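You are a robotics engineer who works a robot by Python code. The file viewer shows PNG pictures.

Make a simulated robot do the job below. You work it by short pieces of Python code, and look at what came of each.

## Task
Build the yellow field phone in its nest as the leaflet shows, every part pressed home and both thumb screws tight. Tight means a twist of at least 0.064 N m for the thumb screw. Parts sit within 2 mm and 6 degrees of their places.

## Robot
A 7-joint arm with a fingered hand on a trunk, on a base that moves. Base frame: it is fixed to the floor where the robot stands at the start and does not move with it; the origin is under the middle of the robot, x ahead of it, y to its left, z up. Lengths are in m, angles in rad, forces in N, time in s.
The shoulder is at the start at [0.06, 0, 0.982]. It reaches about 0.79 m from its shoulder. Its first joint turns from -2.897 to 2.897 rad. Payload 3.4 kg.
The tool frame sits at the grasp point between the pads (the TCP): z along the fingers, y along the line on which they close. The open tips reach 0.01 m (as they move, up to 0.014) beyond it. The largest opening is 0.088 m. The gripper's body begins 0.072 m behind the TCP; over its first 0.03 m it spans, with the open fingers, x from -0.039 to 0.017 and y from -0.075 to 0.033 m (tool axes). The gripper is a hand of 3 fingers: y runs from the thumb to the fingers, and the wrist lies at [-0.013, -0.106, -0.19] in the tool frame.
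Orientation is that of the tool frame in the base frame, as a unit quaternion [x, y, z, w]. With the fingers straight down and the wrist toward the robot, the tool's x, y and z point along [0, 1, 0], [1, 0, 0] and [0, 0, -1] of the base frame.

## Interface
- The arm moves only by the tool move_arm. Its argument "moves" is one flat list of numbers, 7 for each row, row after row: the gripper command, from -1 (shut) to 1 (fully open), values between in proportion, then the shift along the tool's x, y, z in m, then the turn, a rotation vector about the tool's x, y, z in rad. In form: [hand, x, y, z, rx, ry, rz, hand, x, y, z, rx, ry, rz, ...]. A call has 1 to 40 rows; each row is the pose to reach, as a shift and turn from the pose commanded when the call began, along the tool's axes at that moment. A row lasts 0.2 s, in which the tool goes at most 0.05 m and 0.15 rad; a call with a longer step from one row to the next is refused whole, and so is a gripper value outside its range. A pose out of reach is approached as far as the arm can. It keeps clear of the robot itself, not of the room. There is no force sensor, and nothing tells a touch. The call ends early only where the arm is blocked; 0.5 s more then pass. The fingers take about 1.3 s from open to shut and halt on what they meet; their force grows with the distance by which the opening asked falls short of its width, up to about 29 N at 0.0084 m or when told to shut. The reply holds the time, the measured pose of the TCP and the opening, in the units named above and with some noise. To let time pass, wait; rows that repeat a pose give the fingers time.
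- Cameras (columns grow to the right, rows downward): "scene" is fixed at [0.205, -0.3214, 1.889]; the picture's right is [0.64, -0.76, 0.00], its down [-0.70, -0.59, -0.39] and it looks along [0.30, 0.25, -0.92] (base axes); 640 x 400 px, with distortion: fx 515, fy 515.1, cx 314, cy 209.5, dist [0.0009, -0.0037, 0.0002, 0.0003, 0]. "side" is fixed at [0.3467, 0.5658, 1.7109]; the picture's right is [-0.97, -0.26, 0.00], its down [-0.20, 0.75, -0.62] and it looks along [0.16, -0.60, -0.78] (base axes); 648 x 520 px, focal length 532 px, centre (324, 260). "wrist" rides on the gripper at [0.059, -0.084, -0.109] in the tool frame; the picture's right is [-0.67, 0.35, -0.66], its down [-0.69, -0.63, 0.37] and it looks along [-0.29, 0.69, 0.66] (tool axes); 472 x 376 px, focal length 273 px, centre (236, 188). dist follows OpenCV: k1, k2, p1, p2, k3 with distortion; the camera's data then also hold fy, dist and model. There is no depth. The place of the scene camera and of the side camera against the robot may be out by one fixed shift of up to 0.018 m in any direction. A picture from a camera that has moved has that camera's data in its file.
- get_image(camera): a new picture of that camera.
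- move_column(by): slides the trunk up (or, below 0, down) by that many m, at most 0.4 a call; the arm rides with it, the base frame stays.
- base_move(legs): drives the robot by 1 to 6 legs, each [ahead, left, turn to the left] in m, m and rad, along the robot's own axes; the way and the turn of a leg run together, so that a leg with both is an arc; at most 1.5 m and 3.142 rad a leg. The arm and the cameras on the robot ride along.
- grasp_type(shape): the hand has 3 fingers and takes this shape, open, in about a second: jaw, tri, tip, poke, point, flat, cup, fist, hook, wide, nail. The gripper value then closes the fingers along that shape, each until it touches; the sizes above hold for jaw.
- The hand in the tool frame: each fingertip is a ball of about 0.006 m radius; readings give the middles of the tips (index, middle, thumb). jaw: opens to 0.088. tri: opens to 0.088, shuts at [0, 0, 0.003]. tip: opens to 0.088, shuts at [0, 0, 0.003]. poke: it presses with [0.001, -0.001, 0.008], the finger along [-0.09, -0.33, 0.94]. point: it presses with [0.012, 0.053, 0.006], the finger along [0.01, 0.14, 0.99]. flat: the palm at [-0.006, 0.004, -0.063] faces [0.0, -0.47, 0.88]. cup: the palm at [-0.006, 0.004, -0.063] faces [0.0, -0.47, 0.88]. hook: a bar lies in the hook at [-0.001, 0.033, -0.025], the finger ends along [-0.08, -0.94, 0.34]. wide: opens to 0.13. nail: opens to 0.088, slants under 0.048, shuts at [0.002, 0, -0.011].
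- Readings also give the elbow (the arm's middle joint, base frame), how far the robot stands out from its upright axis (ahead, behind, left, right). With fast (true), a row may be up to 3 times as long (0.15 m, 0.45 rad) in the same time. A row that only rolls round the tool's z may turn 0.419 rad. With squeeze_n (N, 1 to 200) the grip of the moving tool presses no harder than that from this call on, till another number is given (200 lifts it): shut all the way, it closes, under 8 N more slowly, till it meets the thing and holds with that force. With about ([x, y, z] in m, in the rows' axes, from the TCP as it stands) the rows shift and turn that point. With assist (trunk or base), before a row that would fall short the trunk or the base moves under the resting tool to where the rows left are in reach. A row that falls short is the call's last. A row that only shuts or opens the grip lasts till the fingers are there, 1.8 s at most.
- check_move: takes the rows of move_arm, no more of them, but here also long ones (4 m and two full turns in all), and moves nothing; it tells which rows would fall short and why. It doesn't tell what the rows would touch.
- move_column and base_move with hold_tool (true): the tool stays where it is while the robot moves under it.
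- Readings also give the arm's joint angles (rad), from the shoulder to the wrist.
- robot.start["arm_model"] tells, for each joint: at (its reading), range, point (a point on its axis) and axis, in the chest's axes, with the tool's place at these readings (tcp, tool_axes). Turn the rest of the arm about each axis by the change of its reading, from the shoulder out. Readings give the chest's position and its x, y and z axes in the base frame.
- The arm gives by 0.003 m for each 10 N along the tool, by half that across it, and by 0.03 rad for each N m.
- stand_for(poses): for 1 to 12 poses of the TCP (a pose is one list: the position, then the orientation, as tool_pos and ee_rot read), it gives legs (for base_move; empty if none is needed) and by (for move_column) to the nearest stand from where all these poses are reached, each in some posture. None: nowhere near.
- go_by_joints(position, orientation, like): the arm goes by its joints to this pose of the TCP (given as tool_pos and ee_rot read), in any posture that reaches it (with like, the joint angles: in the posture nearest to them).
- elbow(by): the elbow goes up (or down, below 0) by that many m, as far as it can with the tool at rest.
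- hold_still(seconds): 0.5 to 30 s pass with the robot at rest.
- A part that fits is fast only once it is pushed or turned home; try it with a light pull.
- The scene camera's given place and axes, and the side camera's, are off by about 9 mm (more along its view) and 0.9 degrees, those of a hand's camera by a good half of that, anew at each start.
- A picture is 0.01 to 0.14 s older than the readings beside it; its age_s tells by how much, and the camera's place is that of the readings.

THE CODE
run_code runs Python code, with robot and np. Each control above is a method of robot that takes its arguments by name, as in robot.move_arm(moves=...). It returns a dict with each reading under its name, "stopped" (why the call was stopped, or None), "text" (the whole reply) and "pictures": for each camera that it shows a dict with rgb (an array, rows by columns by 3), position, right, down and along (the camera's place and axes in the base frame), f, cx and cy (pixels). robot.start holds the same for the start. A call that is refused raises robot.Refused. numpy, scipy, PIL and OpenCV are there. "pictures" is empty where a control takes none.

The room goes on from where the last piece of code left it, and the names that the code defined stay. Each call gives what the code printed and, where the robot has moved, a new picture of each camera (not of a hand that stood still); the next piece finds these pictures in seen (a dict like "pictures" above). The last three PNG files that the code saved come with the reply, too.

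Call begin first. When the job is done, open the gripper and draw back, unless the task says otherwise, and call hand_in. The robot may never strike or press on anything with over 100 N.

Request:
begin()

```text
The code runs in /workdir/runs/start0.
time_s: 0.0
tool_pos: [0.2334, -0.3026, 1.152]
ee_rot: [0.707, 0.707, 0.0, 0.0]
finger_gap: 0.0876
shape: jaw
fingertips: [[0.0051, 0.0496, 0.0022], [-0.0087, 0.0496, 0.0037], [0.0001, -0.0505, 0.0015]]
joint angles: [0.738, -0.04, -0.593, 1.395, 0.602, 1.599, -1.26]
elbow: [0.0587, -0.0245, 1.2413]
trunk travel left (down, up): [-0.455, 0.135]
robot x, y, heading: [0.0041, 0.0016, 0.002]
stands out: [0.297, 0.245, 0.237, 0.359]
chest position: [-0.0003, 0.0006, 0.9824]
chest axes: [[1.0, 0.0, 0.0008], [0.0, 1.0, -0.0001], [-0.0008, 0.0001, 1.0]]
at 0 s; pictures: scene, wrist, side
```

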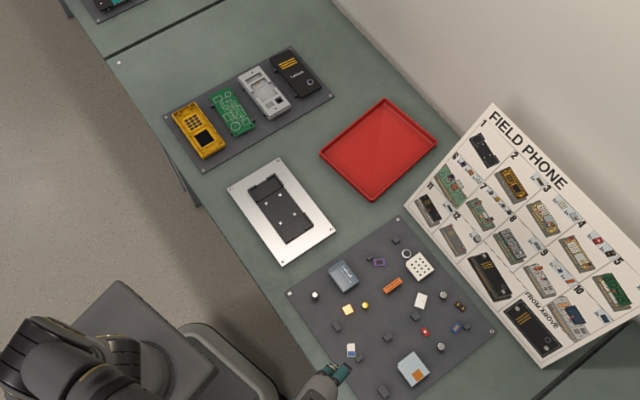

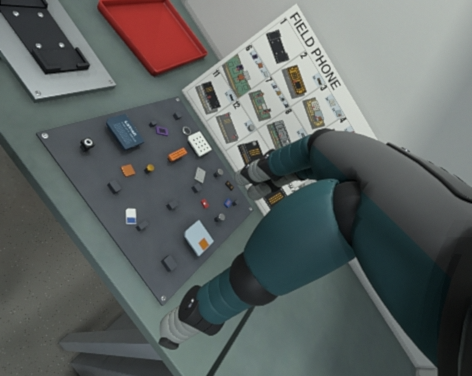

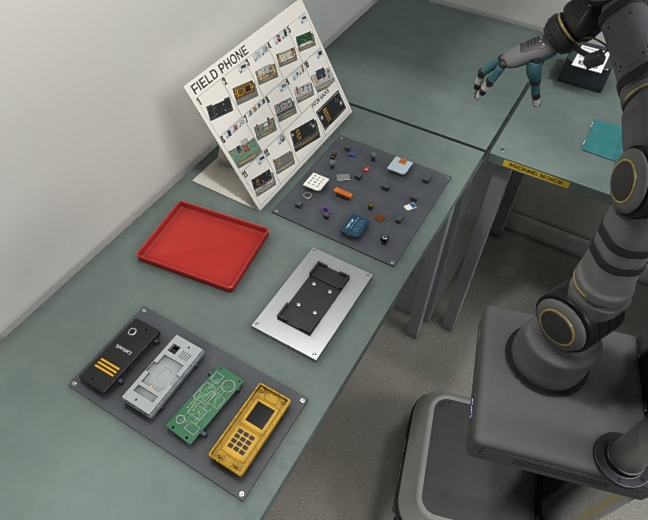

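```python
import cv2, os
from PIL import Image
print(os.getcwd())
s=robot.start
for k,v in s.items():
    if k!='pictures': print(k, v)
for n,p in s['pictures'].items():
    print(n,{k:v for k,v in p.items() if k!='rgb'}, p['rgb'].shape)
def save(img,name,crop=None,sc=1):
    if crop is not None:
        x0,y0,x1,y1=crop; img=img[y0:y1,x0:x1]
    if sc!=1: img=cv2.resize(img,None,fx=sc,fy=sc,interpolation=cv2.INTER_CUBIC)
    Image.fromarray(np.ascontiguousarray(img).astype(np.uint8)).save(name)
P=s['pictures']
save(P['scene']['rgb'],'a.png',(395,90,640,380),4)
save(P['scene']['rgb'],'b.png',(275,205,505,400),5)
save(P['side']['rgb'],'c.png',(60,230,390,510),4)
```

```text
/workdir/runs/start0
stopped None
text time_s: 0.0
tool_pos: [0.2334, -0.3026, 1.152]
ee_rot: [0.707, 0.707, 0.0, 0.0]
finger_gap: 0.0876
shape: jaw
fingertips: [[0.0051, 0.0496, 0.0022], [-0.0087, 0.0496, 0.0037], [0.0001, -0.0505, 0.0015]]
joint angles: [0.738, -0.04, -0.593, 1.395, 0.602, 1.599, -1.26]
elbow: [0.0587, -0.0245, 1.2413]
trunk travel left (down, up): [-0.455, 0.135]
robot x, y, heading: [0.0041, 0.0016, 0.002]
stands out: [0.297, 0.245, 0.237, 0.359]
chest position: [-0.0003, 0.0006, 0.9824]
chest axes: [[1.0, 0.0, 0.0008], [0.0, 1.0, -0.0001], [-0.0008, 0.0001, 1.0]]
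time_s 0.0
tool_pos [0.2334, -0.3026, 1.152]
ee_rot [0.707, 0.707, 0.0, 0.0]
finger_gap 0.0876
shape jaw
fingertips [[0.0051, 0.0496, 0.0022], [-0.0087, 0.0496, 0.0037], [0.0001, -0.0505, 0.0015]]
joint angles [0.738, -0.04, -0.593, 1.395, 0.602, 1.599, -1.26]
elbow [0.0587, -0.0245, 1.2413]
trunk travel left (down, up) [-0.455, 0.135]
robot x, y, heading [0.0041, 0.0016, 0.002]
stands out [0.297, 0.245, 0.237, 0.359]
chest position [-0.0003, 0.0006, 0.9824]
chest axes [[1.0, 0.0, 0.0008], [0.0, 1.0, -0.0001], [-0.0008, 0.0001, 1.0]]
arm_model {'at': [0.73845, -0.03979, -0.59428, 1.39522, 0.60266, 1.59959, -1.2603], 'range': [[-2.86234, 2.86234], [-1.46608, 2.05949], [-2.56563, 2.56563], [0.03491, 2.56563], [-2.86234, 2.86234], [-2.00713, 2.00713], [-3.00197, 3.00197]], 'point': [[0.0607, -0.0001, -0.1532], [0.0608, -0.0001, 0.0003], [0.0585, 0.002, 0.0784], [0.0614, -0.0265, 0.2616], [0.0816, -0.1144, 0.3156], [0.1295, -0.3154, 0.3593], [0.1715, -0.3154, 0.3033]], 'axis': [[-0.0008, 0.0001, -1.0], [0.6731, 0.7395, -0.0004], [-0.0286, 0.0266, 0.9992], [0.9715, 0.2361, 0.0215], [0.2268, -0.9518, 0.2066], [0.761, 0.3055, 0.5723], [0.601, -0.0001, -0.7992]], 'slides': [False, False, False, False, False, False, False], 'tcp': [0.2352, -0.3027, 0.1694], 'tool_axes': [[0.0, 1.0, -0.0001], [1.0, 0.0, -0.001], [-0.001, -0.0001, -1.0]]}
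scene {'position': array([ 0.205 , -0.3214,  1.889 ]), 'right': array([ 0.6446, -0.7646,  0.    ]), 'down': array([-0.7042, -0.5937, -0.3895]), 'along': array([ 0.2978,  0.2511, -0.921 ]), 'f': 515.0, 'cx': 314.0, 'cy': 209.5, 'fy': 515.1, 'dist': array([ 0.0009, -0.0037,  0.0002,  0.0003,  0.    ]), 'model': 'radial', 'age_s': 0.077} (400, 640, 3)
wrist {'position': array([ 0.1483, -0.244 ,  1.2601]), 'right': array([ 0.3479, -0.6694,  0.6564]), 'down': array([-0.6295, -0.6856, -0.3657]), 'along': array([ 0.6948, -0.286 , -0.6598]), 'f': 272.6, 'cx': 236.0, 'cy': 188.0, 'age_s': 0.04} (376, 472, 3)
side {'position': array([0.3467, 0.5658, 1.7109]), 'right': array([-0.9651, -0.2618,  0.    ]), 'down': array([-0.2045,  0.7538, -0.6245]), 'along': array([ 0.1635, -0.6027, -0.781 ]), 'f': 532.0, 'cx': 324.0, 'cy': 260.0, 'age_s': 0.088} (520, 648, 3)
at 0 s; pictures: a.png, b.png, c.png
```

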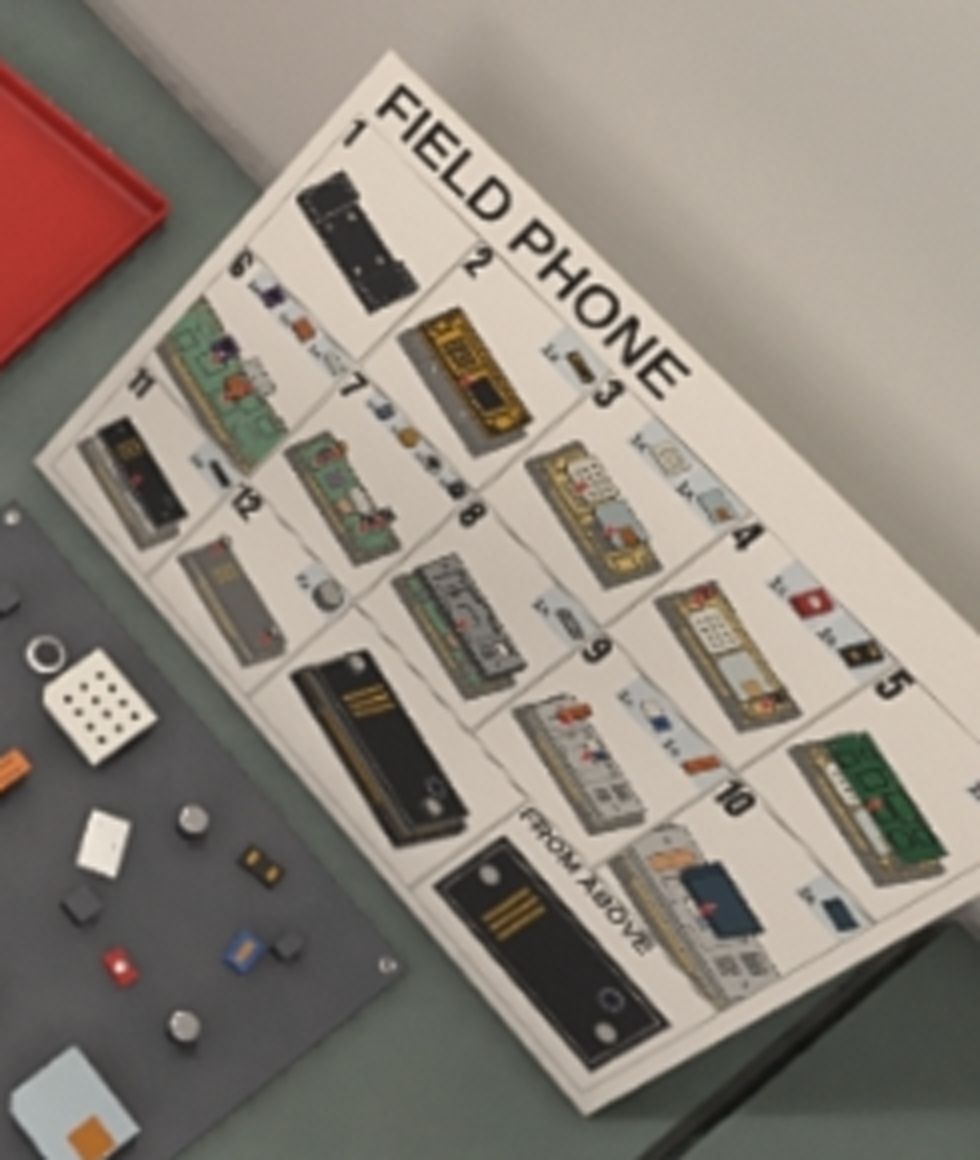

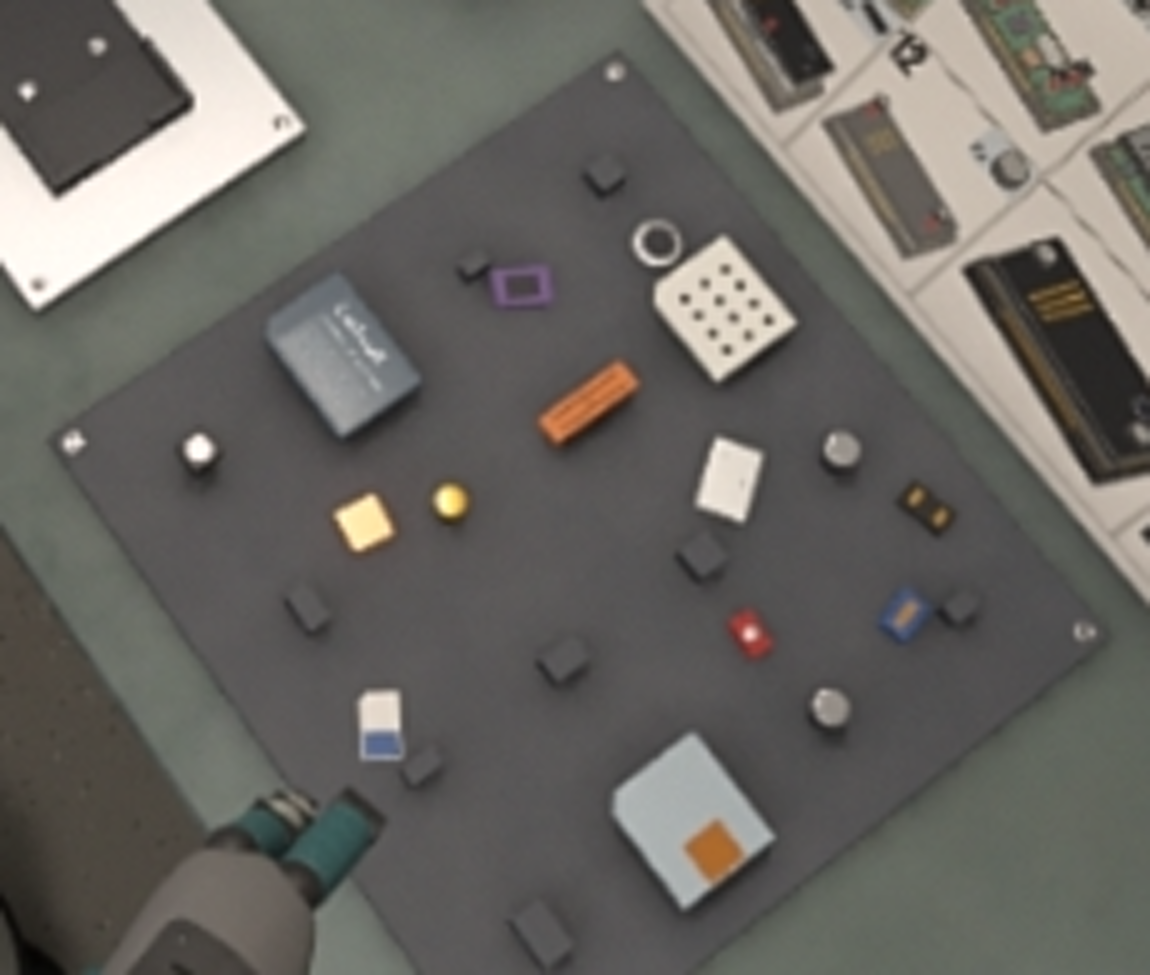

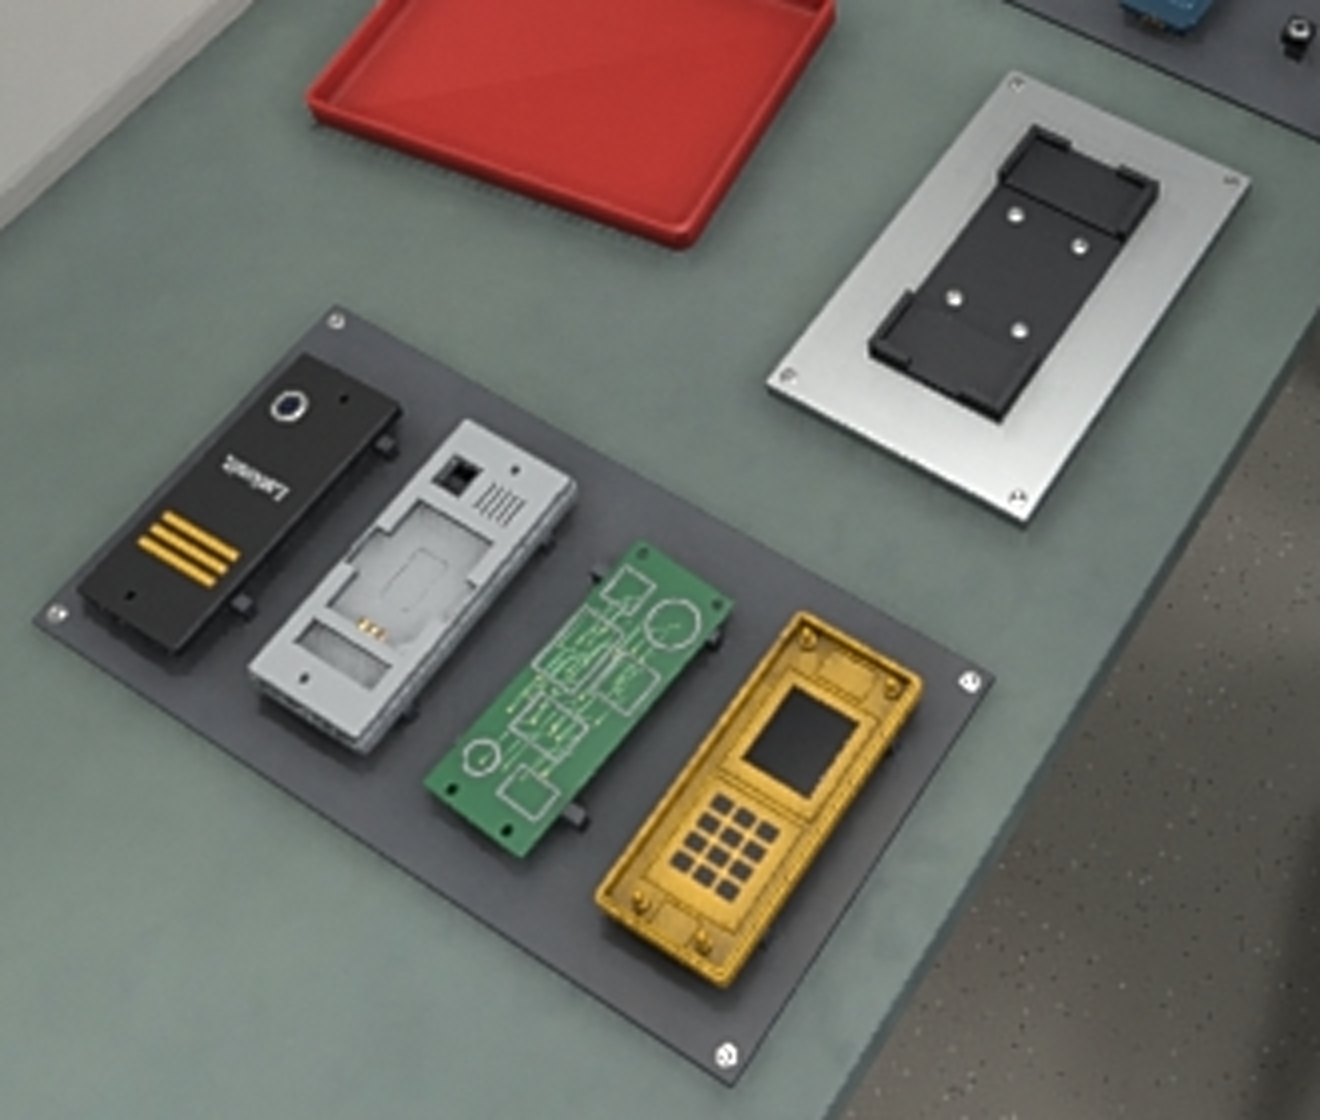

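```python
import time
from scipy.spatial.transform import Rotation as Rot
from scipy.optimize import least_squares
np.set_printoptions(precision=4,suppress=True,linewidth=150)
def camR(c): return np.stack([c['right'],c['down'],c['along']],1)
def ray(c,uv):
    d=np.array([(uv[0]-c['cx'])/c['f'],(uv[1]-c['cy'])/c.get('fy',c['f']),1.0])
    d=camR(c)@d
    return np.array(c['position']),d/np.linalg.norm(d)
def proj(c,X):
    X=np.asarray(X,float)
    p=(X-np.array(c['position']))@camR(c)
    return np.stack([c['cx']+c['f']*p[...,0]/p[...,2],c['cy']+c.get('fy',c['f'])*p[...,1]/p[...,2]],-1)
def onz(c,uv,z):
    o,d=ray(c,uv); return o+d*(z-o[2])/d[2]
def tri(obs):
    A=np.zeros((3,3));b=np.zeros(3)
    for c,uv in obs:
        o,d=ray(c,uv);M=np.eye(3)-np.outer(d,d);A+=M;b+=M@o
    X=np.linalg.solve(A,b)
    return X,[np.round(proj(c,X)-np.array(uv),1) for c,uv in obs]
sc,sd,wr=P['scene'],P['side'],P['wrist']
pts={'m1':((289,293),(393,262)),'m2':((398,219),(275,210)),'m3':((492,331),(343,138)),
 'n1':((282,263),(368,275)),'n2':((331,229),(314,251)),'n3':((279,160),(257,323)),'n4':((230,190),(314,354)),
 'b1':((202,170),(302,400)),'b2':((330,96),(144,310)),'b4':((166,116),(241,494))}
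for k,(a,b) in pts.items(): print(k,*tri([(sc,a),(sd,b)]))
for k,a,b in [('leaf TL',(493,102),(184,87)),('leaf BL',(404,205),(259,209)),('leaf BR',(541,368),(352,112))]:
    print(k,*tri([(sc,a),(sd,b)]))
```

```text
m1 [ 0.3761 -0.1213  0.8587] [array([ 4.1, -4. ]), array([5.3, 2.1])]
m2 [ 0.6518 -0.1934  0.8607] [array([ 4. , -4.9]), array([5.5, 2.9])]
m3 [ 0.5735 -0.478   0.8597] [array([ 2.7, -2.9]), array([2.8, 1.4])]
n1 [ 0.4155 -0.0698  0.8653] [array([ 4.7, -4.7]), array([6.4, 2.6])]
n2 [ 0.537  -0.0994  0.867 ] [array([ 3.8, -4.3]), array([5.3, 2.5])]
n3 [0.5902 0.0955 0.8685] [array([ 3.7, -4.4]), array([6.3, 3. ])]
n4 [0.4687 0.1283 0.866 ] [array([ 5. , -5.2]), array([8.2, 3.5])]
b1 [0.4656 0.2138 0.8592] [array([ 5., -5.]), array([8.6, 3.7])]
b2 [0.8044 0.1221 0.8625] [array([ 3.7, -5.6]), array([7.6, 3.9])]
b4 [0.5123 0.3816 0.8576] [array([ 4.5, -4.6]), array([9.2, 4.1])]
leaf TL [ 0.828  -0.2206  1.1218] [array([ 3.2, -4.6]), array([4.2, 3.2])]
leaf BL [ 0.6855 -0.184   0.8638] [array([ 4., -5.]), array([5.5, 3. ])]
leaf BR [ 0.5756 -0.5885  0.8591] [array([ 3.1, -3.4]), array([2.9, 1.5])]
at 0 s; pictures: none, as the robot has not moved
```

```python
t0=time.time()
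rs=[robot.get_image(camera='wrist') for i in range(8)]
print(time.time()-t0)
print(rs[0]['text'])
for r in rs: print({k:r.get(k) for k in ['time_s','tool_pos','ee_rot','finger_gap']})
t0=time.time()
rs2=[robot.hold_still(seconds=0.5) for i in range(6)]
print(time.time()-t0)
for r in rs2: print({k:r.get(k) for k in ['time_s','tool_pos','ee_rot','finger_gap','joint angles']})
print(rs2[0].keys())
for r in rs: c=r['pictures']['wrist']; print(c['position'],c['right'],c['along'])
im=np.stack([r['pictures']['wrist']['rgb'].astype(float) for r in rs]); print(im.std(0).mean())
print([m for m in dir(robot) if not m.startswith('_')])
```

```text
3.527796506881714
taken
{'time_s': None, 'tool_pos': None, 'ee_rot': None, 'finger_gap': None}
{'time_s': None, 'tool_pos': None, 'ee_rot': None, 'finger_gap': None}
{'time_s': None, 'tool_pos': None, 'ee_rot': None, 'finger_gap': None}
{'time_s': None, 'tool_pos': None, 'ee_rot': None, 'finger_gap': None}
{'time_s': None, 'tool_pos': None, 'ee_rot': None, 'finger_gap': None}
{'time_s': None, 'tool_pos': None, 'ee_rot': None, 'finger_gap': None}
{'time_s': None, 'tool_pos': None, 'ee_rot': None, 'finger_gap': None}
{'time_s': None, 'tool_pos': None, 'ee_rot': None, 'finger_gap': None}
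2.399679183959961
{'time_s': 0.5, 'tool_pos': [0.2339, -0.3026, 1.1518], 'ee_rot': [0.707, 0.707, 0.001, 0.001], 'finger_gap': 0.0876, 'joint angles': [0.738, -0.04, -0.593, 1.396, 0.604, 1.597, -1.26]}
{'time_s': 1.0, 'tool_pos': [0.2339, -0.3026, 1.1518], 'ee_rot': [0.707, 0.707, 0.001, 0.001], 'finger_gap': 0.0876, 'joint angles': [0.738, -0.04, -0.593, 1.396, 0.604, 1.599, -1.26]}
{'time_s': 1.5, 'tool_pos': [0.2339, -0.3026, 1.1518], 'ee_rot': [0.707, 0.707, 0.001, 0.001], 'finger_gap': 0.0876, 'joint angles': [0.738, -0.04, -0.593, 1.396, 0.604, 1.599, -1.26]}
{'time_s': 2.0, 'tool_pos': [0.2339, -0.3026, 1.1518], 'ee_rot': [0.707, 0.707, 0.001, 0.001], 'finger_gap': 0.0876, 'joint angles': [0.738, -0.04, -0.593, 1.396, 0.604, 1.599, -1.26]}
{'time_s': 2.5, 'tool_pos': [0.2339, -0.3026, 1.1518], 'ee_rot': [0.707, 0.707, 0.001, 0.001], 'finger_gap': 0.0876, 'joint angles': [0.738, -0.04, -0.593, 1.396, 0.604, 1.599, -1.26]}
{'time_s': 3.1, 'tool_pos': [0.2339, -0.3026, 1.1518], 'ee_rot': [0.707, 0.707, 0.001, 0.001], 'finger_gap': 0.0876, 'joint angles': [0.738, -0.04, -0.593, 1.396, 0.604, 1.599, -1.26]}
dict_keys(['stopped', 'text', 'time_s', 'tool_pos', 'ee_rot', 'finger_gap', 'shape', 'fingertips', 'joint angles', 'elbow', 'trunk travel left (down, up)', 'robot x, y, heading', 'stands out', 'chest position', 'chest axes', 'pictures'])
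[ 0.1483 -0.244   1.2601] [ 0.3479 -0.6694  0.6564] [ 0.6948 -0.286  -0.6598]
[ 0.1483 -0.244   1.2601] [ 0.3479 -0.6694  0.6564] [ 0.6948 -0.286  -0.6598]
[ 0.1483 -0.244   1.2601] [ 0.3479 -0.6694  0.6564] [ 0.6948 -0.286  -0.6598]
[ 0.1483 -0.244   1.2601] [ 0.3479 -0.6694  0.6564] [ 0.6948 -0.286  -0.6598]
[ 0.1483 -0.244   1.2601] [ 0.3479 -0.6694  0.6564] [ 0.6948 -0.286  -0.6598]
[ 0.1483 -0.244   1.2601] [ 0.3479 -0.6694  0.6564] [ 0.6948 -0.286  -0.6598]
[ 0.1483 -0.244   1.2601] [ 0.3479 -0.6694  0.6564] [ 0.6948 -0.286  -0.6598]
[ 0.1483 -0.244   1.2601] [ 0.3479 -0.6694  0.6564] [ 0.6948 -0.286  -0.6598]
5.642101921590796
['Refused', 'start']
at 3 s; pictures: scene, wrist, side
```

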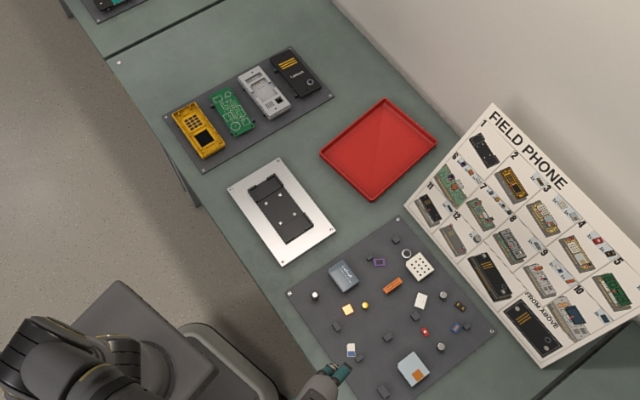

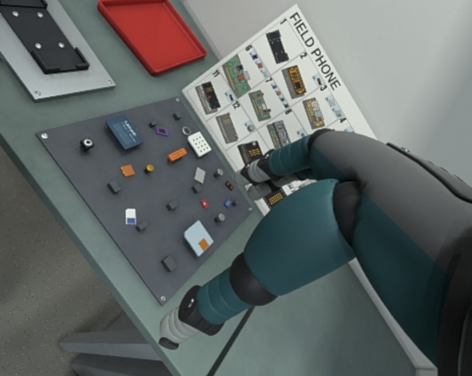

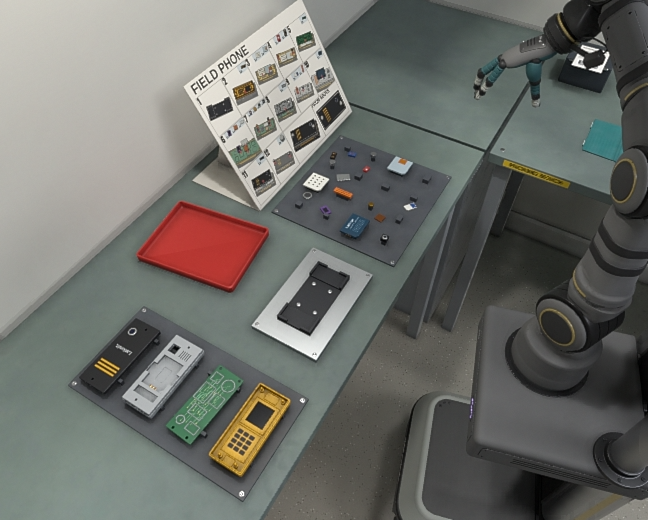

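```python
lib = r'''
import cv2, time, pickle
from PIL import Image
from scipy.spatial.transform import Rotation as Rot
from scipy.optimize import least_squares
R0=np.array([[0,1,0],[1,0,0],[0,0,-1.]]).T
def Rz(a): return Rot.from_euler('z',a,degrees=True).as_matrix()
def Rv(v): return Rot.from_rotvec(v).as_matrix()
def down(yaw,pitch=0,roll=0):
    # pitch>0: fingers lean forward (toward tool +y); roll about tool y
    return Rz(yaw)@R0@Rot.from_euler('x',-pitch,degrees=True).as_matrix()@Rot.from_euler('y',roll,degrees=True).as_matrix()
class S: pass
def meas(r=None):
    r=r or st.last
    return np.array(r['tool_pos']),Rot.from_quat(r['ee_rot']).as_matrix()
def sync():
    st.p,st.R=meas()
def ypr(R):
    yaw=np.degrees(np.arctan2(R[1,1],R[0,1]))
    return np.round([yaw,np.degrees(R[2,1]),np.degrees(R[2,0])],2)
def status(tag=''):
    p,R=meas(); r=st.last
    e=Rot.from_matrix(st.R.T@R).as_rotvec()
    print(tag,'t',r['time_s'],'p',p,'ypr',ypr(R),'err mm',np.round((p-st.p)*1000,1),'rot mrad',np.round(e*1000,0),'gap',r['finger_gap'],'stop',r['stopped'])
def rows_for(wps,p0,Rs,g,step,rstep):
    rows=[];p=p0;R=Rs
    for (q,Q) in wps:
        rv=Rot.from_matrix(R.T@Q).as_rotvec()
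        n=max(1,int(np.ceil(max(np.linalg.norm(q-p)/step,np.linalg.norm(rv)/rstep)-1e-9)))
        for i in range(1,n+1):
            rows.append((p+(q-p)*i/n,R@Rv(rv*i/n)))
        p,R=q,Q
    return rows
def send(rows,g,**kw):
    r=None
    for k in range(0,len(rows),40):
        ch=rows[k:k+40];mv=[]
        for j,(q,Q) in enumerate(ch):
            gg=g[k+j] if hasattr(g,'__len__') else g
            mv+= [float(gg)]+list(map(float,st.R.T@(q-st.p)))+list(map(float,Rot.from_matrix(st.R.T@Q).as_rotvec()))
        r=robot.move_arm(moves=mv,**kw); st.last=r; st.g=gg
        if r['stopped']:
            print('STOPPED',r['stopped']); print(r['text']); sync(); return r
        st.p,st.R=ch[-1][0].copy(),ch[-1][1].copy()
    return r
def path(wps,g=None,step=0.035,rstep=0.12,hold=0,**kw):
    g=st.g if g is None else g
    wps=[(np.array(q,float),Q) for q,Q in wps]
    rows=rows_for(wps,st.p,st.R,g,step,rstep)
    rows+= [rows[-1]]*hold
    return send(rows,g,**kw)
def go(p=None,R=None,**kw):
    return path([(st.p if p is None else p,st.R if R is None else R)],**kw)
def rel(dx=0,dy=0,dz=0,**kw): return go(st.p+np.array([dx,dy,dz]),**kw)
def grip(g,**kw): return send([(st.p,st.R)],g,**kw)
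def wait(s=0.5):
    st.last=robot.hold_still(seconds=s); return st.last
def shape(s):
    st.last=robot.grasp_type(shape=s); st.g=1.0; return st.last
def check(wps):
    mv=[]
    for q,Q in wps: mv+=[float(st.g)]+list(map(float,st.R.T@(np.array(q)-st.p)))+list(map(float,Rot.from_matrix(st.R.T@Q).as_rotvec()))
    return robot.check_move(moves=mv)['text']
def snap(cam='wrist',n=3):
    cs=[robot.get_image(camera=cam)['pictures'][cam] for i in range(n)]
    c=dict(cs[-1]); c['rgb']=np.mean([x['rgb'].astype(np.float32) for x in cs],0)
    c['cam']=cam; c['tp']=np.array(st.last['tool_pos']); c['tq']=np.array(st.last['ee_rot']); c['tips']=np.array(st.last['fingertips'])
    st.shots.append(c); c['id']=len(st.shots)-1
    return c
def save(img,name,crop=None,sc=1,gam=1):
    if isinstance(img,dict): img=img['rgb']
    img=img.astype(np.float32)
    if crop is not None:
        x0,y0,x1,y1=crop; img=img[max(y0,0):y1,max(x0,0):x1]
    if sc!=1: img=cv2.resize(img,None,fx=sc,fy=sc,interpolation=cv2.INTER_CUBIC)
    img=255*(np.clip(img,0,255)/255)**gam
    Image.fromarray(np.ascontiguousarray(img).astype(np.uint8)).save(name)
'''
open('lib.py','w').write(lib); exec(lib)
st=S(); st.last=rs2[-1]; st.g=1.0; st.shots=[]; sync(); st.R=R0.copy()
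# nominal camera in tool frame
c=P['wrist']; p,R=np.array(s['tool_pos']),R0
print(R.T@(c['position']-p), R.T@camR(c))
print(check([((0.40,-0.30,1.15),down(-20)),((0.52,-0.30,1.06),down(-20,10))]))
path([((0.40,-0.30,1.15),down(-20)),((0.52,-0.30,1.06),down(-20,10))]); status()
shape('fist'); status(); print(st.last['text'])
```

```text
[ 0.0586 -0.0851 -0.1081] [[-0.6694 -0.6856 -0.286 ]
 [ 0.3479 -0.6295  0.6948]
 [-0.6564  0.3657  0.6598]]
every row is in reach
fingertips at the last pose, as now bent (base frame): [[0.568, -0.312, 1.066], [0.564, -0.325, 1.065], [0.474, -0.283, 1.05]]
 t 5.6 p [ 0.5192 -0.301   1.059 ] ypr [-19.93   9.69  -0.1 ] err mm [-0.8 -1.  -1. ] rot mrad [ 5. -2. -1.] gap 0.0877 stop None
 t 7.2 p [ 0.5192 -0.3009  1.0591] ypr [-19.93   9.85  -0.07] err mm [-0.8 -0.9 -0.9] rot mrad [ 2. -1. -1.] gap 0.0 stop None
time_s: 7.2
tool_pos: [0.5192, -0.3009, 1.0591]
ee_rot: [0.816, 0.572, 0.049, 0.071]
finger_gap: 0.0
shape: fist
fingertips: [[0.0046, -0.0051, -0.0447], [-0.0081, -0.0059, -0.0429], [0.0179, 0.0173, -0.0146]]
joint angles: [0.447, 0.304, -0.298, 1.363, 0.506, 0.752, -0.588]
elbow: [0.154, -0.0576, 1.2226]
trunk travel left (down, up): [-0.455, 0.135]
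robot x, y, heading: [0.0041, 0.0016, 0.002]
stands out: [0.548, 0.245, 0.237, 0.333]
chest position: [0.0002, 0.0006, 0.9824]
chest axes: [[1.0, 0.0, 0.0003], [0.0, 1.0, -0.0001], [-0.0003, 0.0001, 1.0]]
at 7 s; pictures: scene, wrist, side
```

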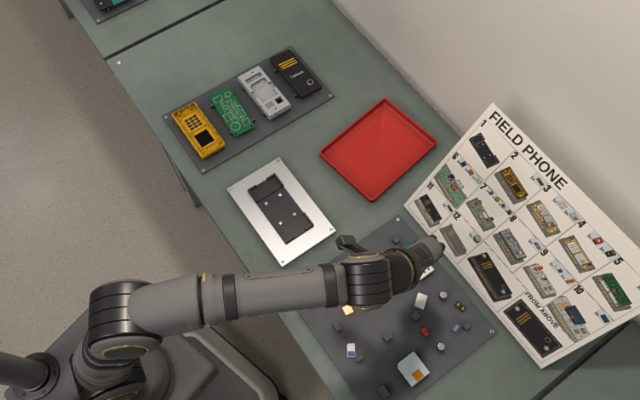

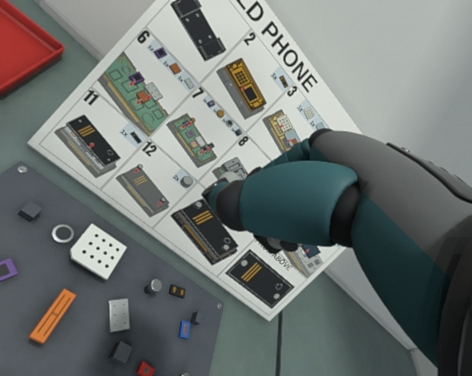

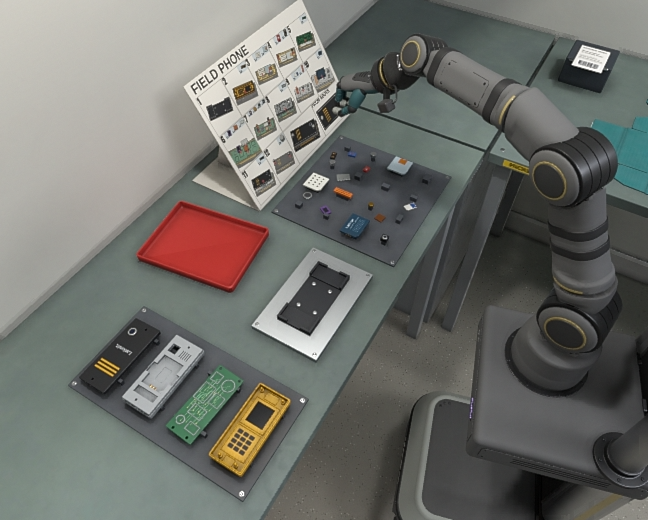

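```python
c=snap()
w0=P['wrist']
print('BL',tri([(w0,(182,89)),(c,(27,144))]))
print('m2',tri([(w0,(178,100)),(c,(22,170))]))
print('BR',tri([(sc,(541,368)),(c,(271,321))]),tri([(sd,(352,112)),(c,(271,321))]))
LO=np.array([0.6855,-0.184,0.8638]); Lu=np.array([-0.262,-0.965,0]); Lv=np.array([0.828,-0.2206,1.1218])-LO; Lv-=Lu*(Lv@Lu); Lv/=np.linalg.norm(Lv); Ln=np.cross(Lu,Lv)
print(Lv,Ln)
def rect(c,O,U,V,ur,vr,res):
    us=np.arange(ur[0],ur[1],res); vs=np.arange(vr[1],vr[0],-res)
    X=O+us[None,:,None]*U+vs[:,None,None]*V
    uv=proj(c,X).astype(np.float32)
    return cv2.remap(c['rgb'].astype(np.float32),uv[...,0]-0.5,uv[...,1]-0.5,cv2.INTER_CUBIC)
save(rect(c,LO,Lu,Lv,(-0.02,0.44),(-0.02,0.32),0.0004),'a.png')
CT=np.array([0.0586,-0.0851,-0.1081]); CR=R0.T@camR(P['wrist'])
def view_pose(T,R,uv,clear):
    d=R@CR@np.array([(uv[0]-236)/272.6,(uv[1]-188)/272.6,1]); d/=np.linalg.norm(d)
    # TCP = T - d*s - R@CT ; plane distance = clear
    s=(clear+(R@CT)@Ln-(T-LO)@Ln)/(-d@Ln)
    return T-d*s-R@CT,s
for u in (0.05,0.13,0.21,0.29,0.37):
  for v in (0.22,0.135):
    T=LO+u*Lu+v*Lv; R=down(-28,10)
    p,s_=view_pose(T,R,(165,115),0.04)
    print(u,v,p,round(s_,3),check([(p,R)])[:200].split('\n')[0])
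```

```text
BL (array([ 0.6817, -0.1863,  0.8503]), [array([0.7, 0.6]), array([-2.1, -0.7])])
m2 (array([ 0.6537, -0.197 ,  0.8423]), [array([0.3, 0.2]), array([-0.8, -0.2])])
BR (array([ 0.5676, -0.5876,  0.8574]), [array([ 0.2, -0.3]), array([-0. ,  0.4])]) (array([ 0.6059, -0.7011,  0.7744]), [array([0.2, 1.6]), array([ 2. , -0.8])])
[ 0.478  -0.1298  0.8687] [-0.8383  0.2276  0.4953]
0.05 0.22 [ 0.716  -0.3069  1.0527] 0.163 would fall short: row 1 (row 1: the arm is stretched; short by 0.072 m and 0.052 rad; no clear posture reaches the last pose from here; it does with the base 0.2 m ahead and 0.0 to the left; with assi
0.05 0.135 [ 0.6754 -0.2958  0.9789] 0.163 every row is in reach
0.13 0.22 [ 0.6951 -0.3841  1.0527] 0.163 would fall short: row 1 (row 1: the arm is stretched; short by 0.088 m and 0.07 rad; no clear posture reaches the last pose from here; it does with the base 0.2 m ahead and 0.0 to the left; with assis
0.13 0.135 [ 0.6544 -0.373   0.9789] 0.163 would fall short: row 1 (row 1: the arm is stretched; short by 0.021 m and 0.017 rad; the last pose is in reach with the trunk moved by 0.1 m; with assist the robot looks for a place from which the ro
0.21 0.22 [ 0.6741 -0.4613  1.0527] 0.163 would fall short: row 1 (row 1: the arm is stretched; short by 0.118 m and 0.07 rad; no clear posture reaches the last pose from here; it does with the base 0.141 m ahead and -0.141 to the left; with 
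0.21 0.135 [ 0.6335 -0.4502  0.9789] 0.163 would fall short: row 1 (row 1: the arm is stretched; short by 0.062 m and 0.052 rad; no clear posture reaches the last pose from here; it does with the base 0.071 m ahead and -0.071 to the left; with
0.29 0.22 [ 0.6532 -0.5385  1.0527] 0.163 would fall short: row 1 (row 1: the arm is stretched; short by 0.162 m and 0.087 rad; no clear posture reaches the last pose from here; it does with the base 0.141 m ahead and -0.141 to the left; with
0.29 0.135 [ 0.6125 -0.5274  0.9789] 0.163 would fall short: row 1 (row 1: the arm is stretched; short by 0.115 m and 0.07 rad; no clear posture reaches the last pose from here; it does with the base 0.0 m ahead and -0.2 to the left; with assi
0.37 0.22 [ 0.6322 -0.6157  1.0527] 0.163 would fall short: row 1 (row 1: the arm is stretched; short by 0.217 m and 0.105 rad; no clear posture reaches the last pose from here; it does with the base 0.212 m ahead and -0.212 to the left; with
0.37 0.135 [ 0.5916 -0.6046  0.9789] 0.163 would fall short: row 1 (row 1: the arm is stretched; short by 0.175 m and 0.07 rad; no clear posture reaches the last pose from here; it does with the base 0.141 m ahead and -0.141 to the left; with
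at 7 s; pictures: scene, wrist, side, a.png
```

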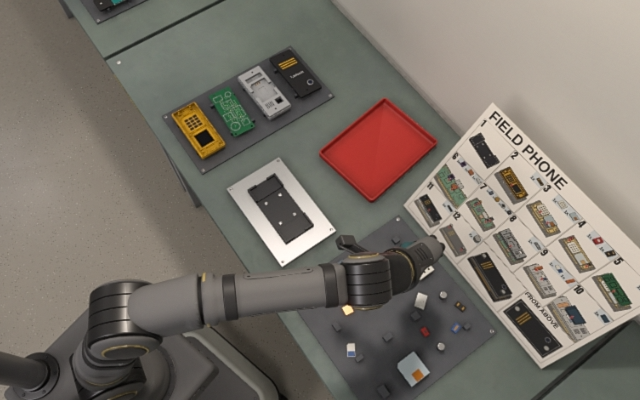

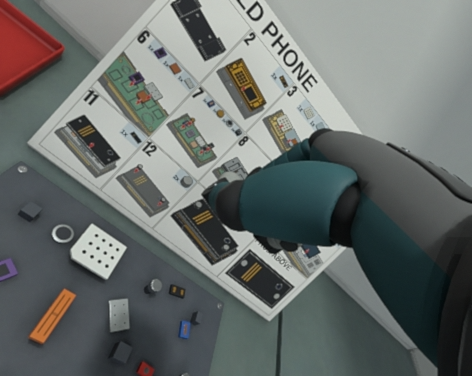

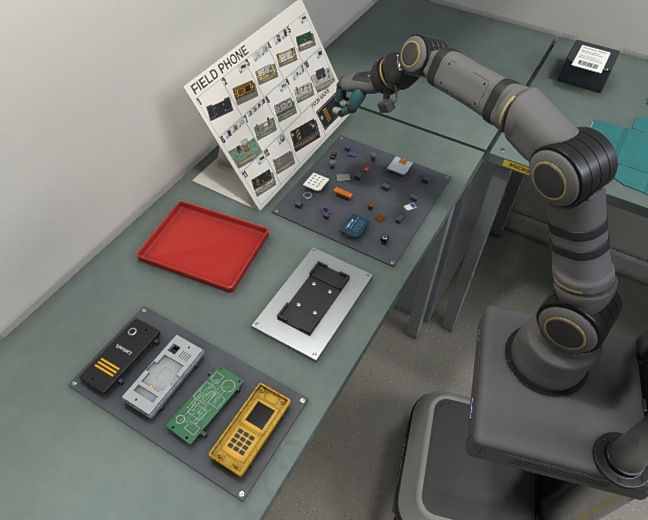

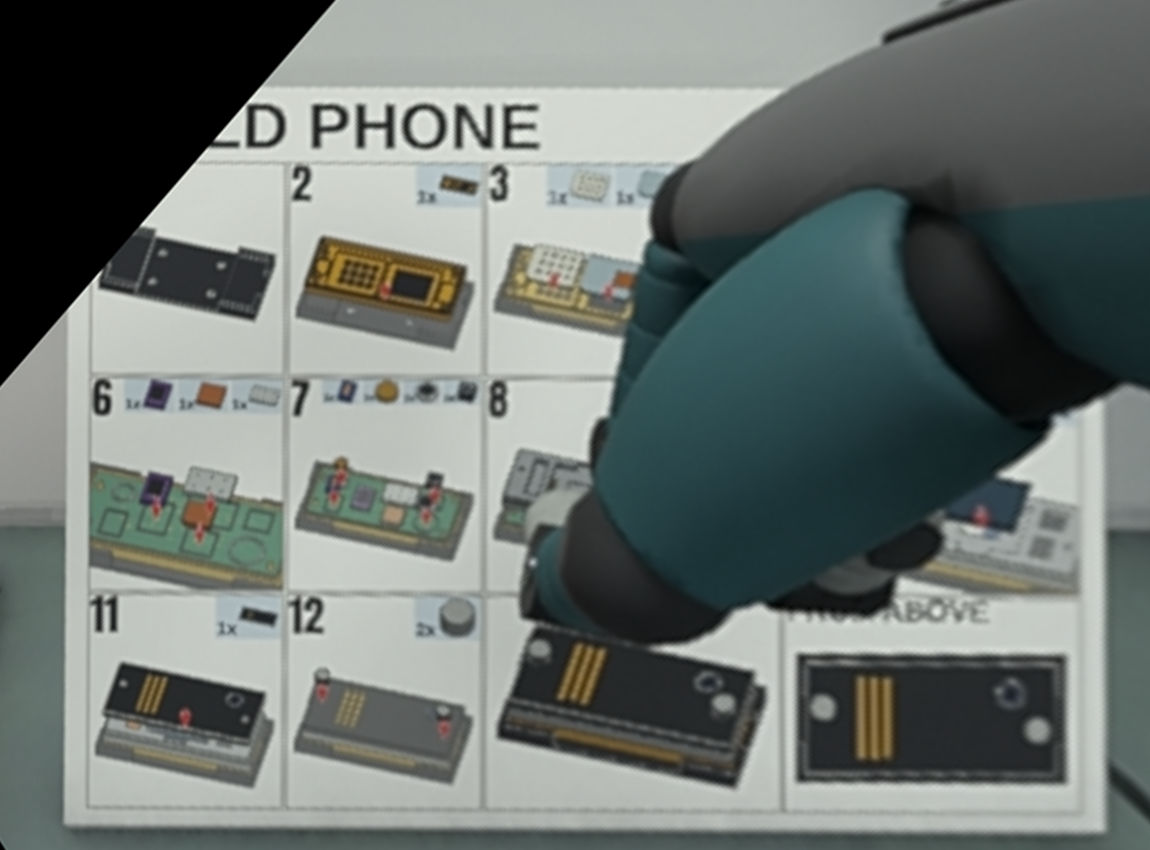

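```python
print('box',tri([(sc,(118,280)),(sd,(468,449))]),tri([(sc,(219,379)),(sd,(487,307))]))
Ta=np.array([np.cos(np.radians(-15.2)),np.sin(np.radians(-15.2)),0]); Tb=np.array([-Ta[1],Ta[0],0])
for uv in [(104,58),(200,204),(305,364)]:
    X=onz(sc,uv,0.85); print('edge',X,X@Ta,X@Tb)
for uv in [(486,152),(380,330),(263,518)]:
    X=onz(sd,uv,0.85); print('edge',X,X@Ta,X@Tb)
for uv in [(413,337),(446,331)]:
    X=onz(sd,uv,0.0); print('leg',X,X@Ta,X@Tb)
for uv in [(420,394),(395,515)]:
    X=onz(sd,uv,0.25); print('base',X,X@Ta,X@Tb)
def q(R): return list(Rot.from_matrix(R).as_quat())
poses=[list(a*Ta+b*Tb+[0,0,z])+q(down(y)) for a,b,z,y in [(0.70,0.415,0.87,-15),(0.70,0.415,0.97,-15),(0.48,0.144,0.87,-15),(0.48,0.144,0.97,-15),(0.64,-0.27,0.86,-15),(0.43,-0.1,0.86,-15)]]
r=robot.stand_for(poses=[[float(x) for x in p] for p in poses]); print(r['text'])
```

```text
box (array([0.1728, 0.1949, 0.7902]), [array([ 6.9, -4.9]), array([10.2,  3.6])]) (array([ 0.1646, -0.1164,  0.7836]), [array([ 6. , -5.2]), array([7.5, 2.1])])
edge [0.5169 0.6288 0.85  ] 0.33393897930634076 0.7422963281520092
edge [0.3893 0.1621 0.85  ] 0.33316871457576847 0.25854016545177033
edge [ 0.2804 -0.2349  0.85  ] 0.3321842415090238 -0.153179511574869
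edge [ 0.2298 -0.5336  0.85  ] 0.3616170454353906 -0.4546723030512206
edge [0.3816 0.0361 0.85  ] 0.3587892459722407 0.13491402438923686
edge [0.4857 0.4013 0.85  ] 0.3634845252697844 0.5145927626583464
leg [ 0.2926 -0.4893  0.    ] 0.4106622430083265 -0.395495623506413
leg [ 0.1782 -0.5469  0.    ] 0.31538400222438817 -0.48103980081844505
base [ 0.2499 -0.1505  0.25  ] 0.2806368959611939 -0.0797310118483633
base [0.2611 0.1921 0.25  ] 0.2015622984154456 0.2538637380819625
legs: None
by: None
at 7 s; pictures: scene, wrist, side
```

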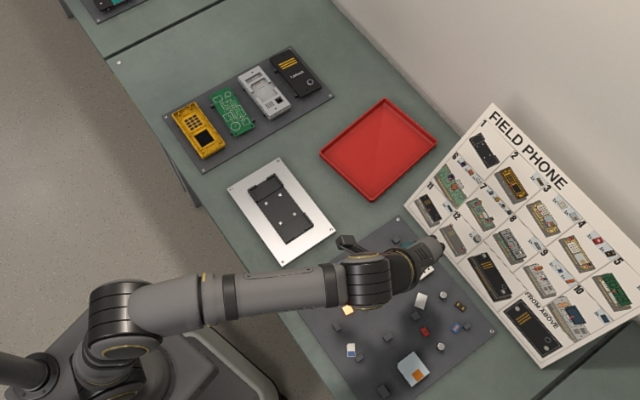

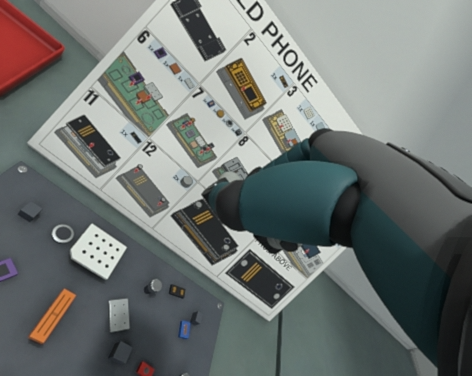

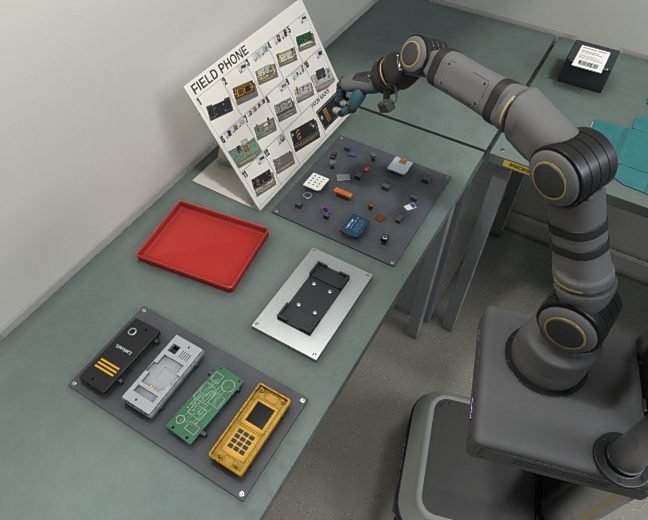

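```python
go((0.42,-0.15,1.08),down(-10,10)); status()
st.last=robot.move_column(by=0.08); sync(); status()
st.last=robot.base_move(legs=[[0,0,float(np.radians(-15.2))],[0.10,-0.08,0]]); sync(); print(st.last['text'])
```

```text
t 9.7 p [ 0.4208 -0.1484  1.0793] ypr [-10.07   9.91  -0.26] err mm [ 0.8  1.6 -0.7] rot mrad [ 1. -5.  1.] gap 0.0805 stop None
 t 11.2 p [ 0.4208 -0.1499  1.1584] ypr [-10.     9.83  -0.19] err mm [0. 0. 0.] rot mrad [0. 0. 0.] gap 0.0805 stop None
time_s: 13.6
tool_pos: [0.4435, -0.359, 1.1592]
ee_rot: [0.841, 0.534, 0.045, 0.075]
finger_gap: 0.0805
shape: fist
fingertips: [[0.0049, -0.0052, -0.0486], [-0.0079, -0.0062, -0.0481], [0.0165, 0.0149, -0.0163]]
joint angles: [0.335, -0.323, -0.169, 1.97, 0.293, 0.726, -0.487]
elbow: [0.0865, -0.0957, 1.3185]
trunk travel left (down, up): [-0.535, 0.055]
robot x, y, heading: [0.0743, -0.1054, -0.262]
stands out: [0.444, 0.264, 0.269, 0.28]
chest position: [0.0767, -0.1038, 1.0608]
chest axes: [[0.965, -0.2622, 0.0005], [0.2622, 0.965, -0.0002], [-0.0004, 0.0003, 1.0]]
at 14 s; pictures: scene, wrist, side
```

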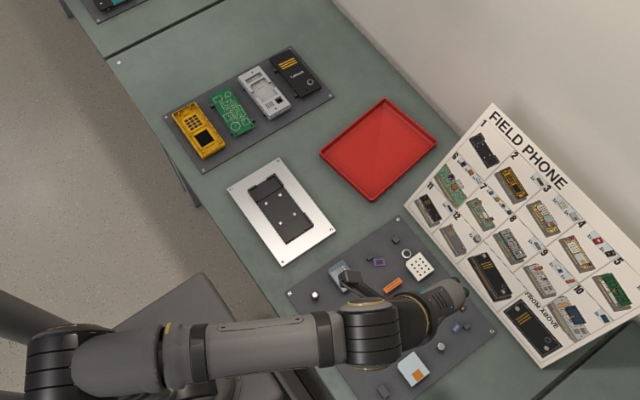

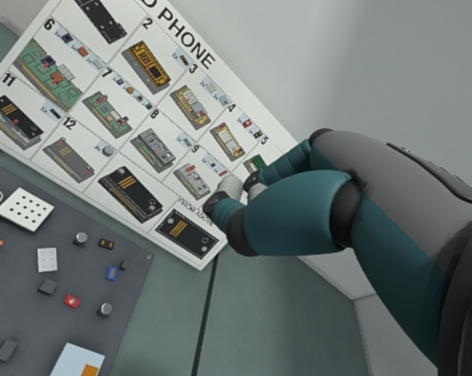

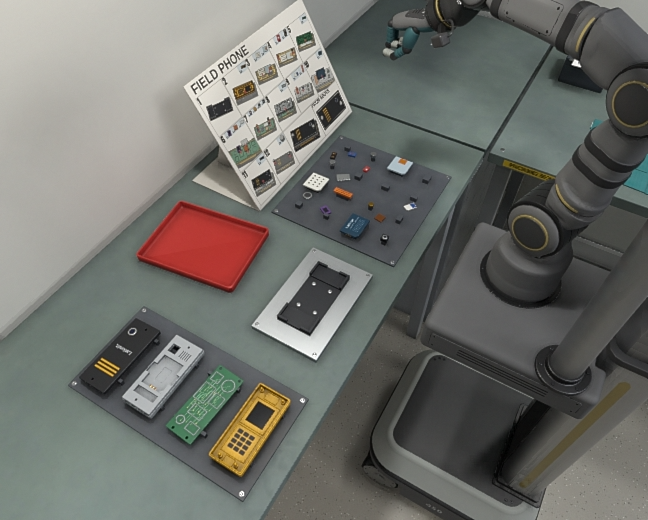

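```python
L={}
def leafview(u,v,R=None,clear=0.04):
    R=down(-28,12) if R is None else R
    T=LO+u*Lu+v*Lv
    p,s_=view_pose(T,R,(160,115),clear)
    t=check([(p,R)])
    if not t.startswith('every'): print(u,v,t[:160]); return None
    go(p,R); wait(0.5); c=snap(n=4); L[(u,v)]=c; return c
for u in (0.125,0.205,0.285,0.365):
    c=leafview(u,0.215); status()
ims=[rect(c,LO,Lu,Lv,(u-0.05,u+0.05),(v-0.055,v+0.045),0.00016) for (u,v),c in L.items()]
save(np.hstack(ims[:2]),'a.png'); 
if len(ims)>2: save(np.hstack(ims[2:]),'b.png')
```

```text
t 16.2 p [ 0.6929 -0.3795  1.0491] ypr [-28.07  11.52   0.13] err mm [-1.   1.1 -0. ] rot mrad [7. 2. 1.] gap 0.0805 stop None
 t 17.8 p [ 0.6729 -0.4568  1.0481] ypr [-28.07  11.52   0.13] err mm [-0.  1. -1.] rot mrad [7. 2. 1.] gap 0.0805 stop None
 t 19.5 p [ 0.6508 -0.5355  1.0485] ypr [-28.04  11.9   -0.1 ] err mm [-1.2 -0.5 -0.6] rot mrad [ 0. -2.  1.] gap 0.0805 stop None
0.365 0.215 would fall short: row 1 (row 1: the arm is stretched; short by 0.023 m and 0.0 rad; no clear posture reaches the last pose from here; it does with the base 0.1 
 t 19.5 p [ 0.6508 -0.5355  1.0485] ypr [-28.04  11.9   -0.1 ] err mm [-1.2 -0.5 -0.6] rot mrad [ 0. -2.  1.] gap 0.0805 stop None
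at 20 s; pictures: scene, wrist, side, a.png, b.png
```

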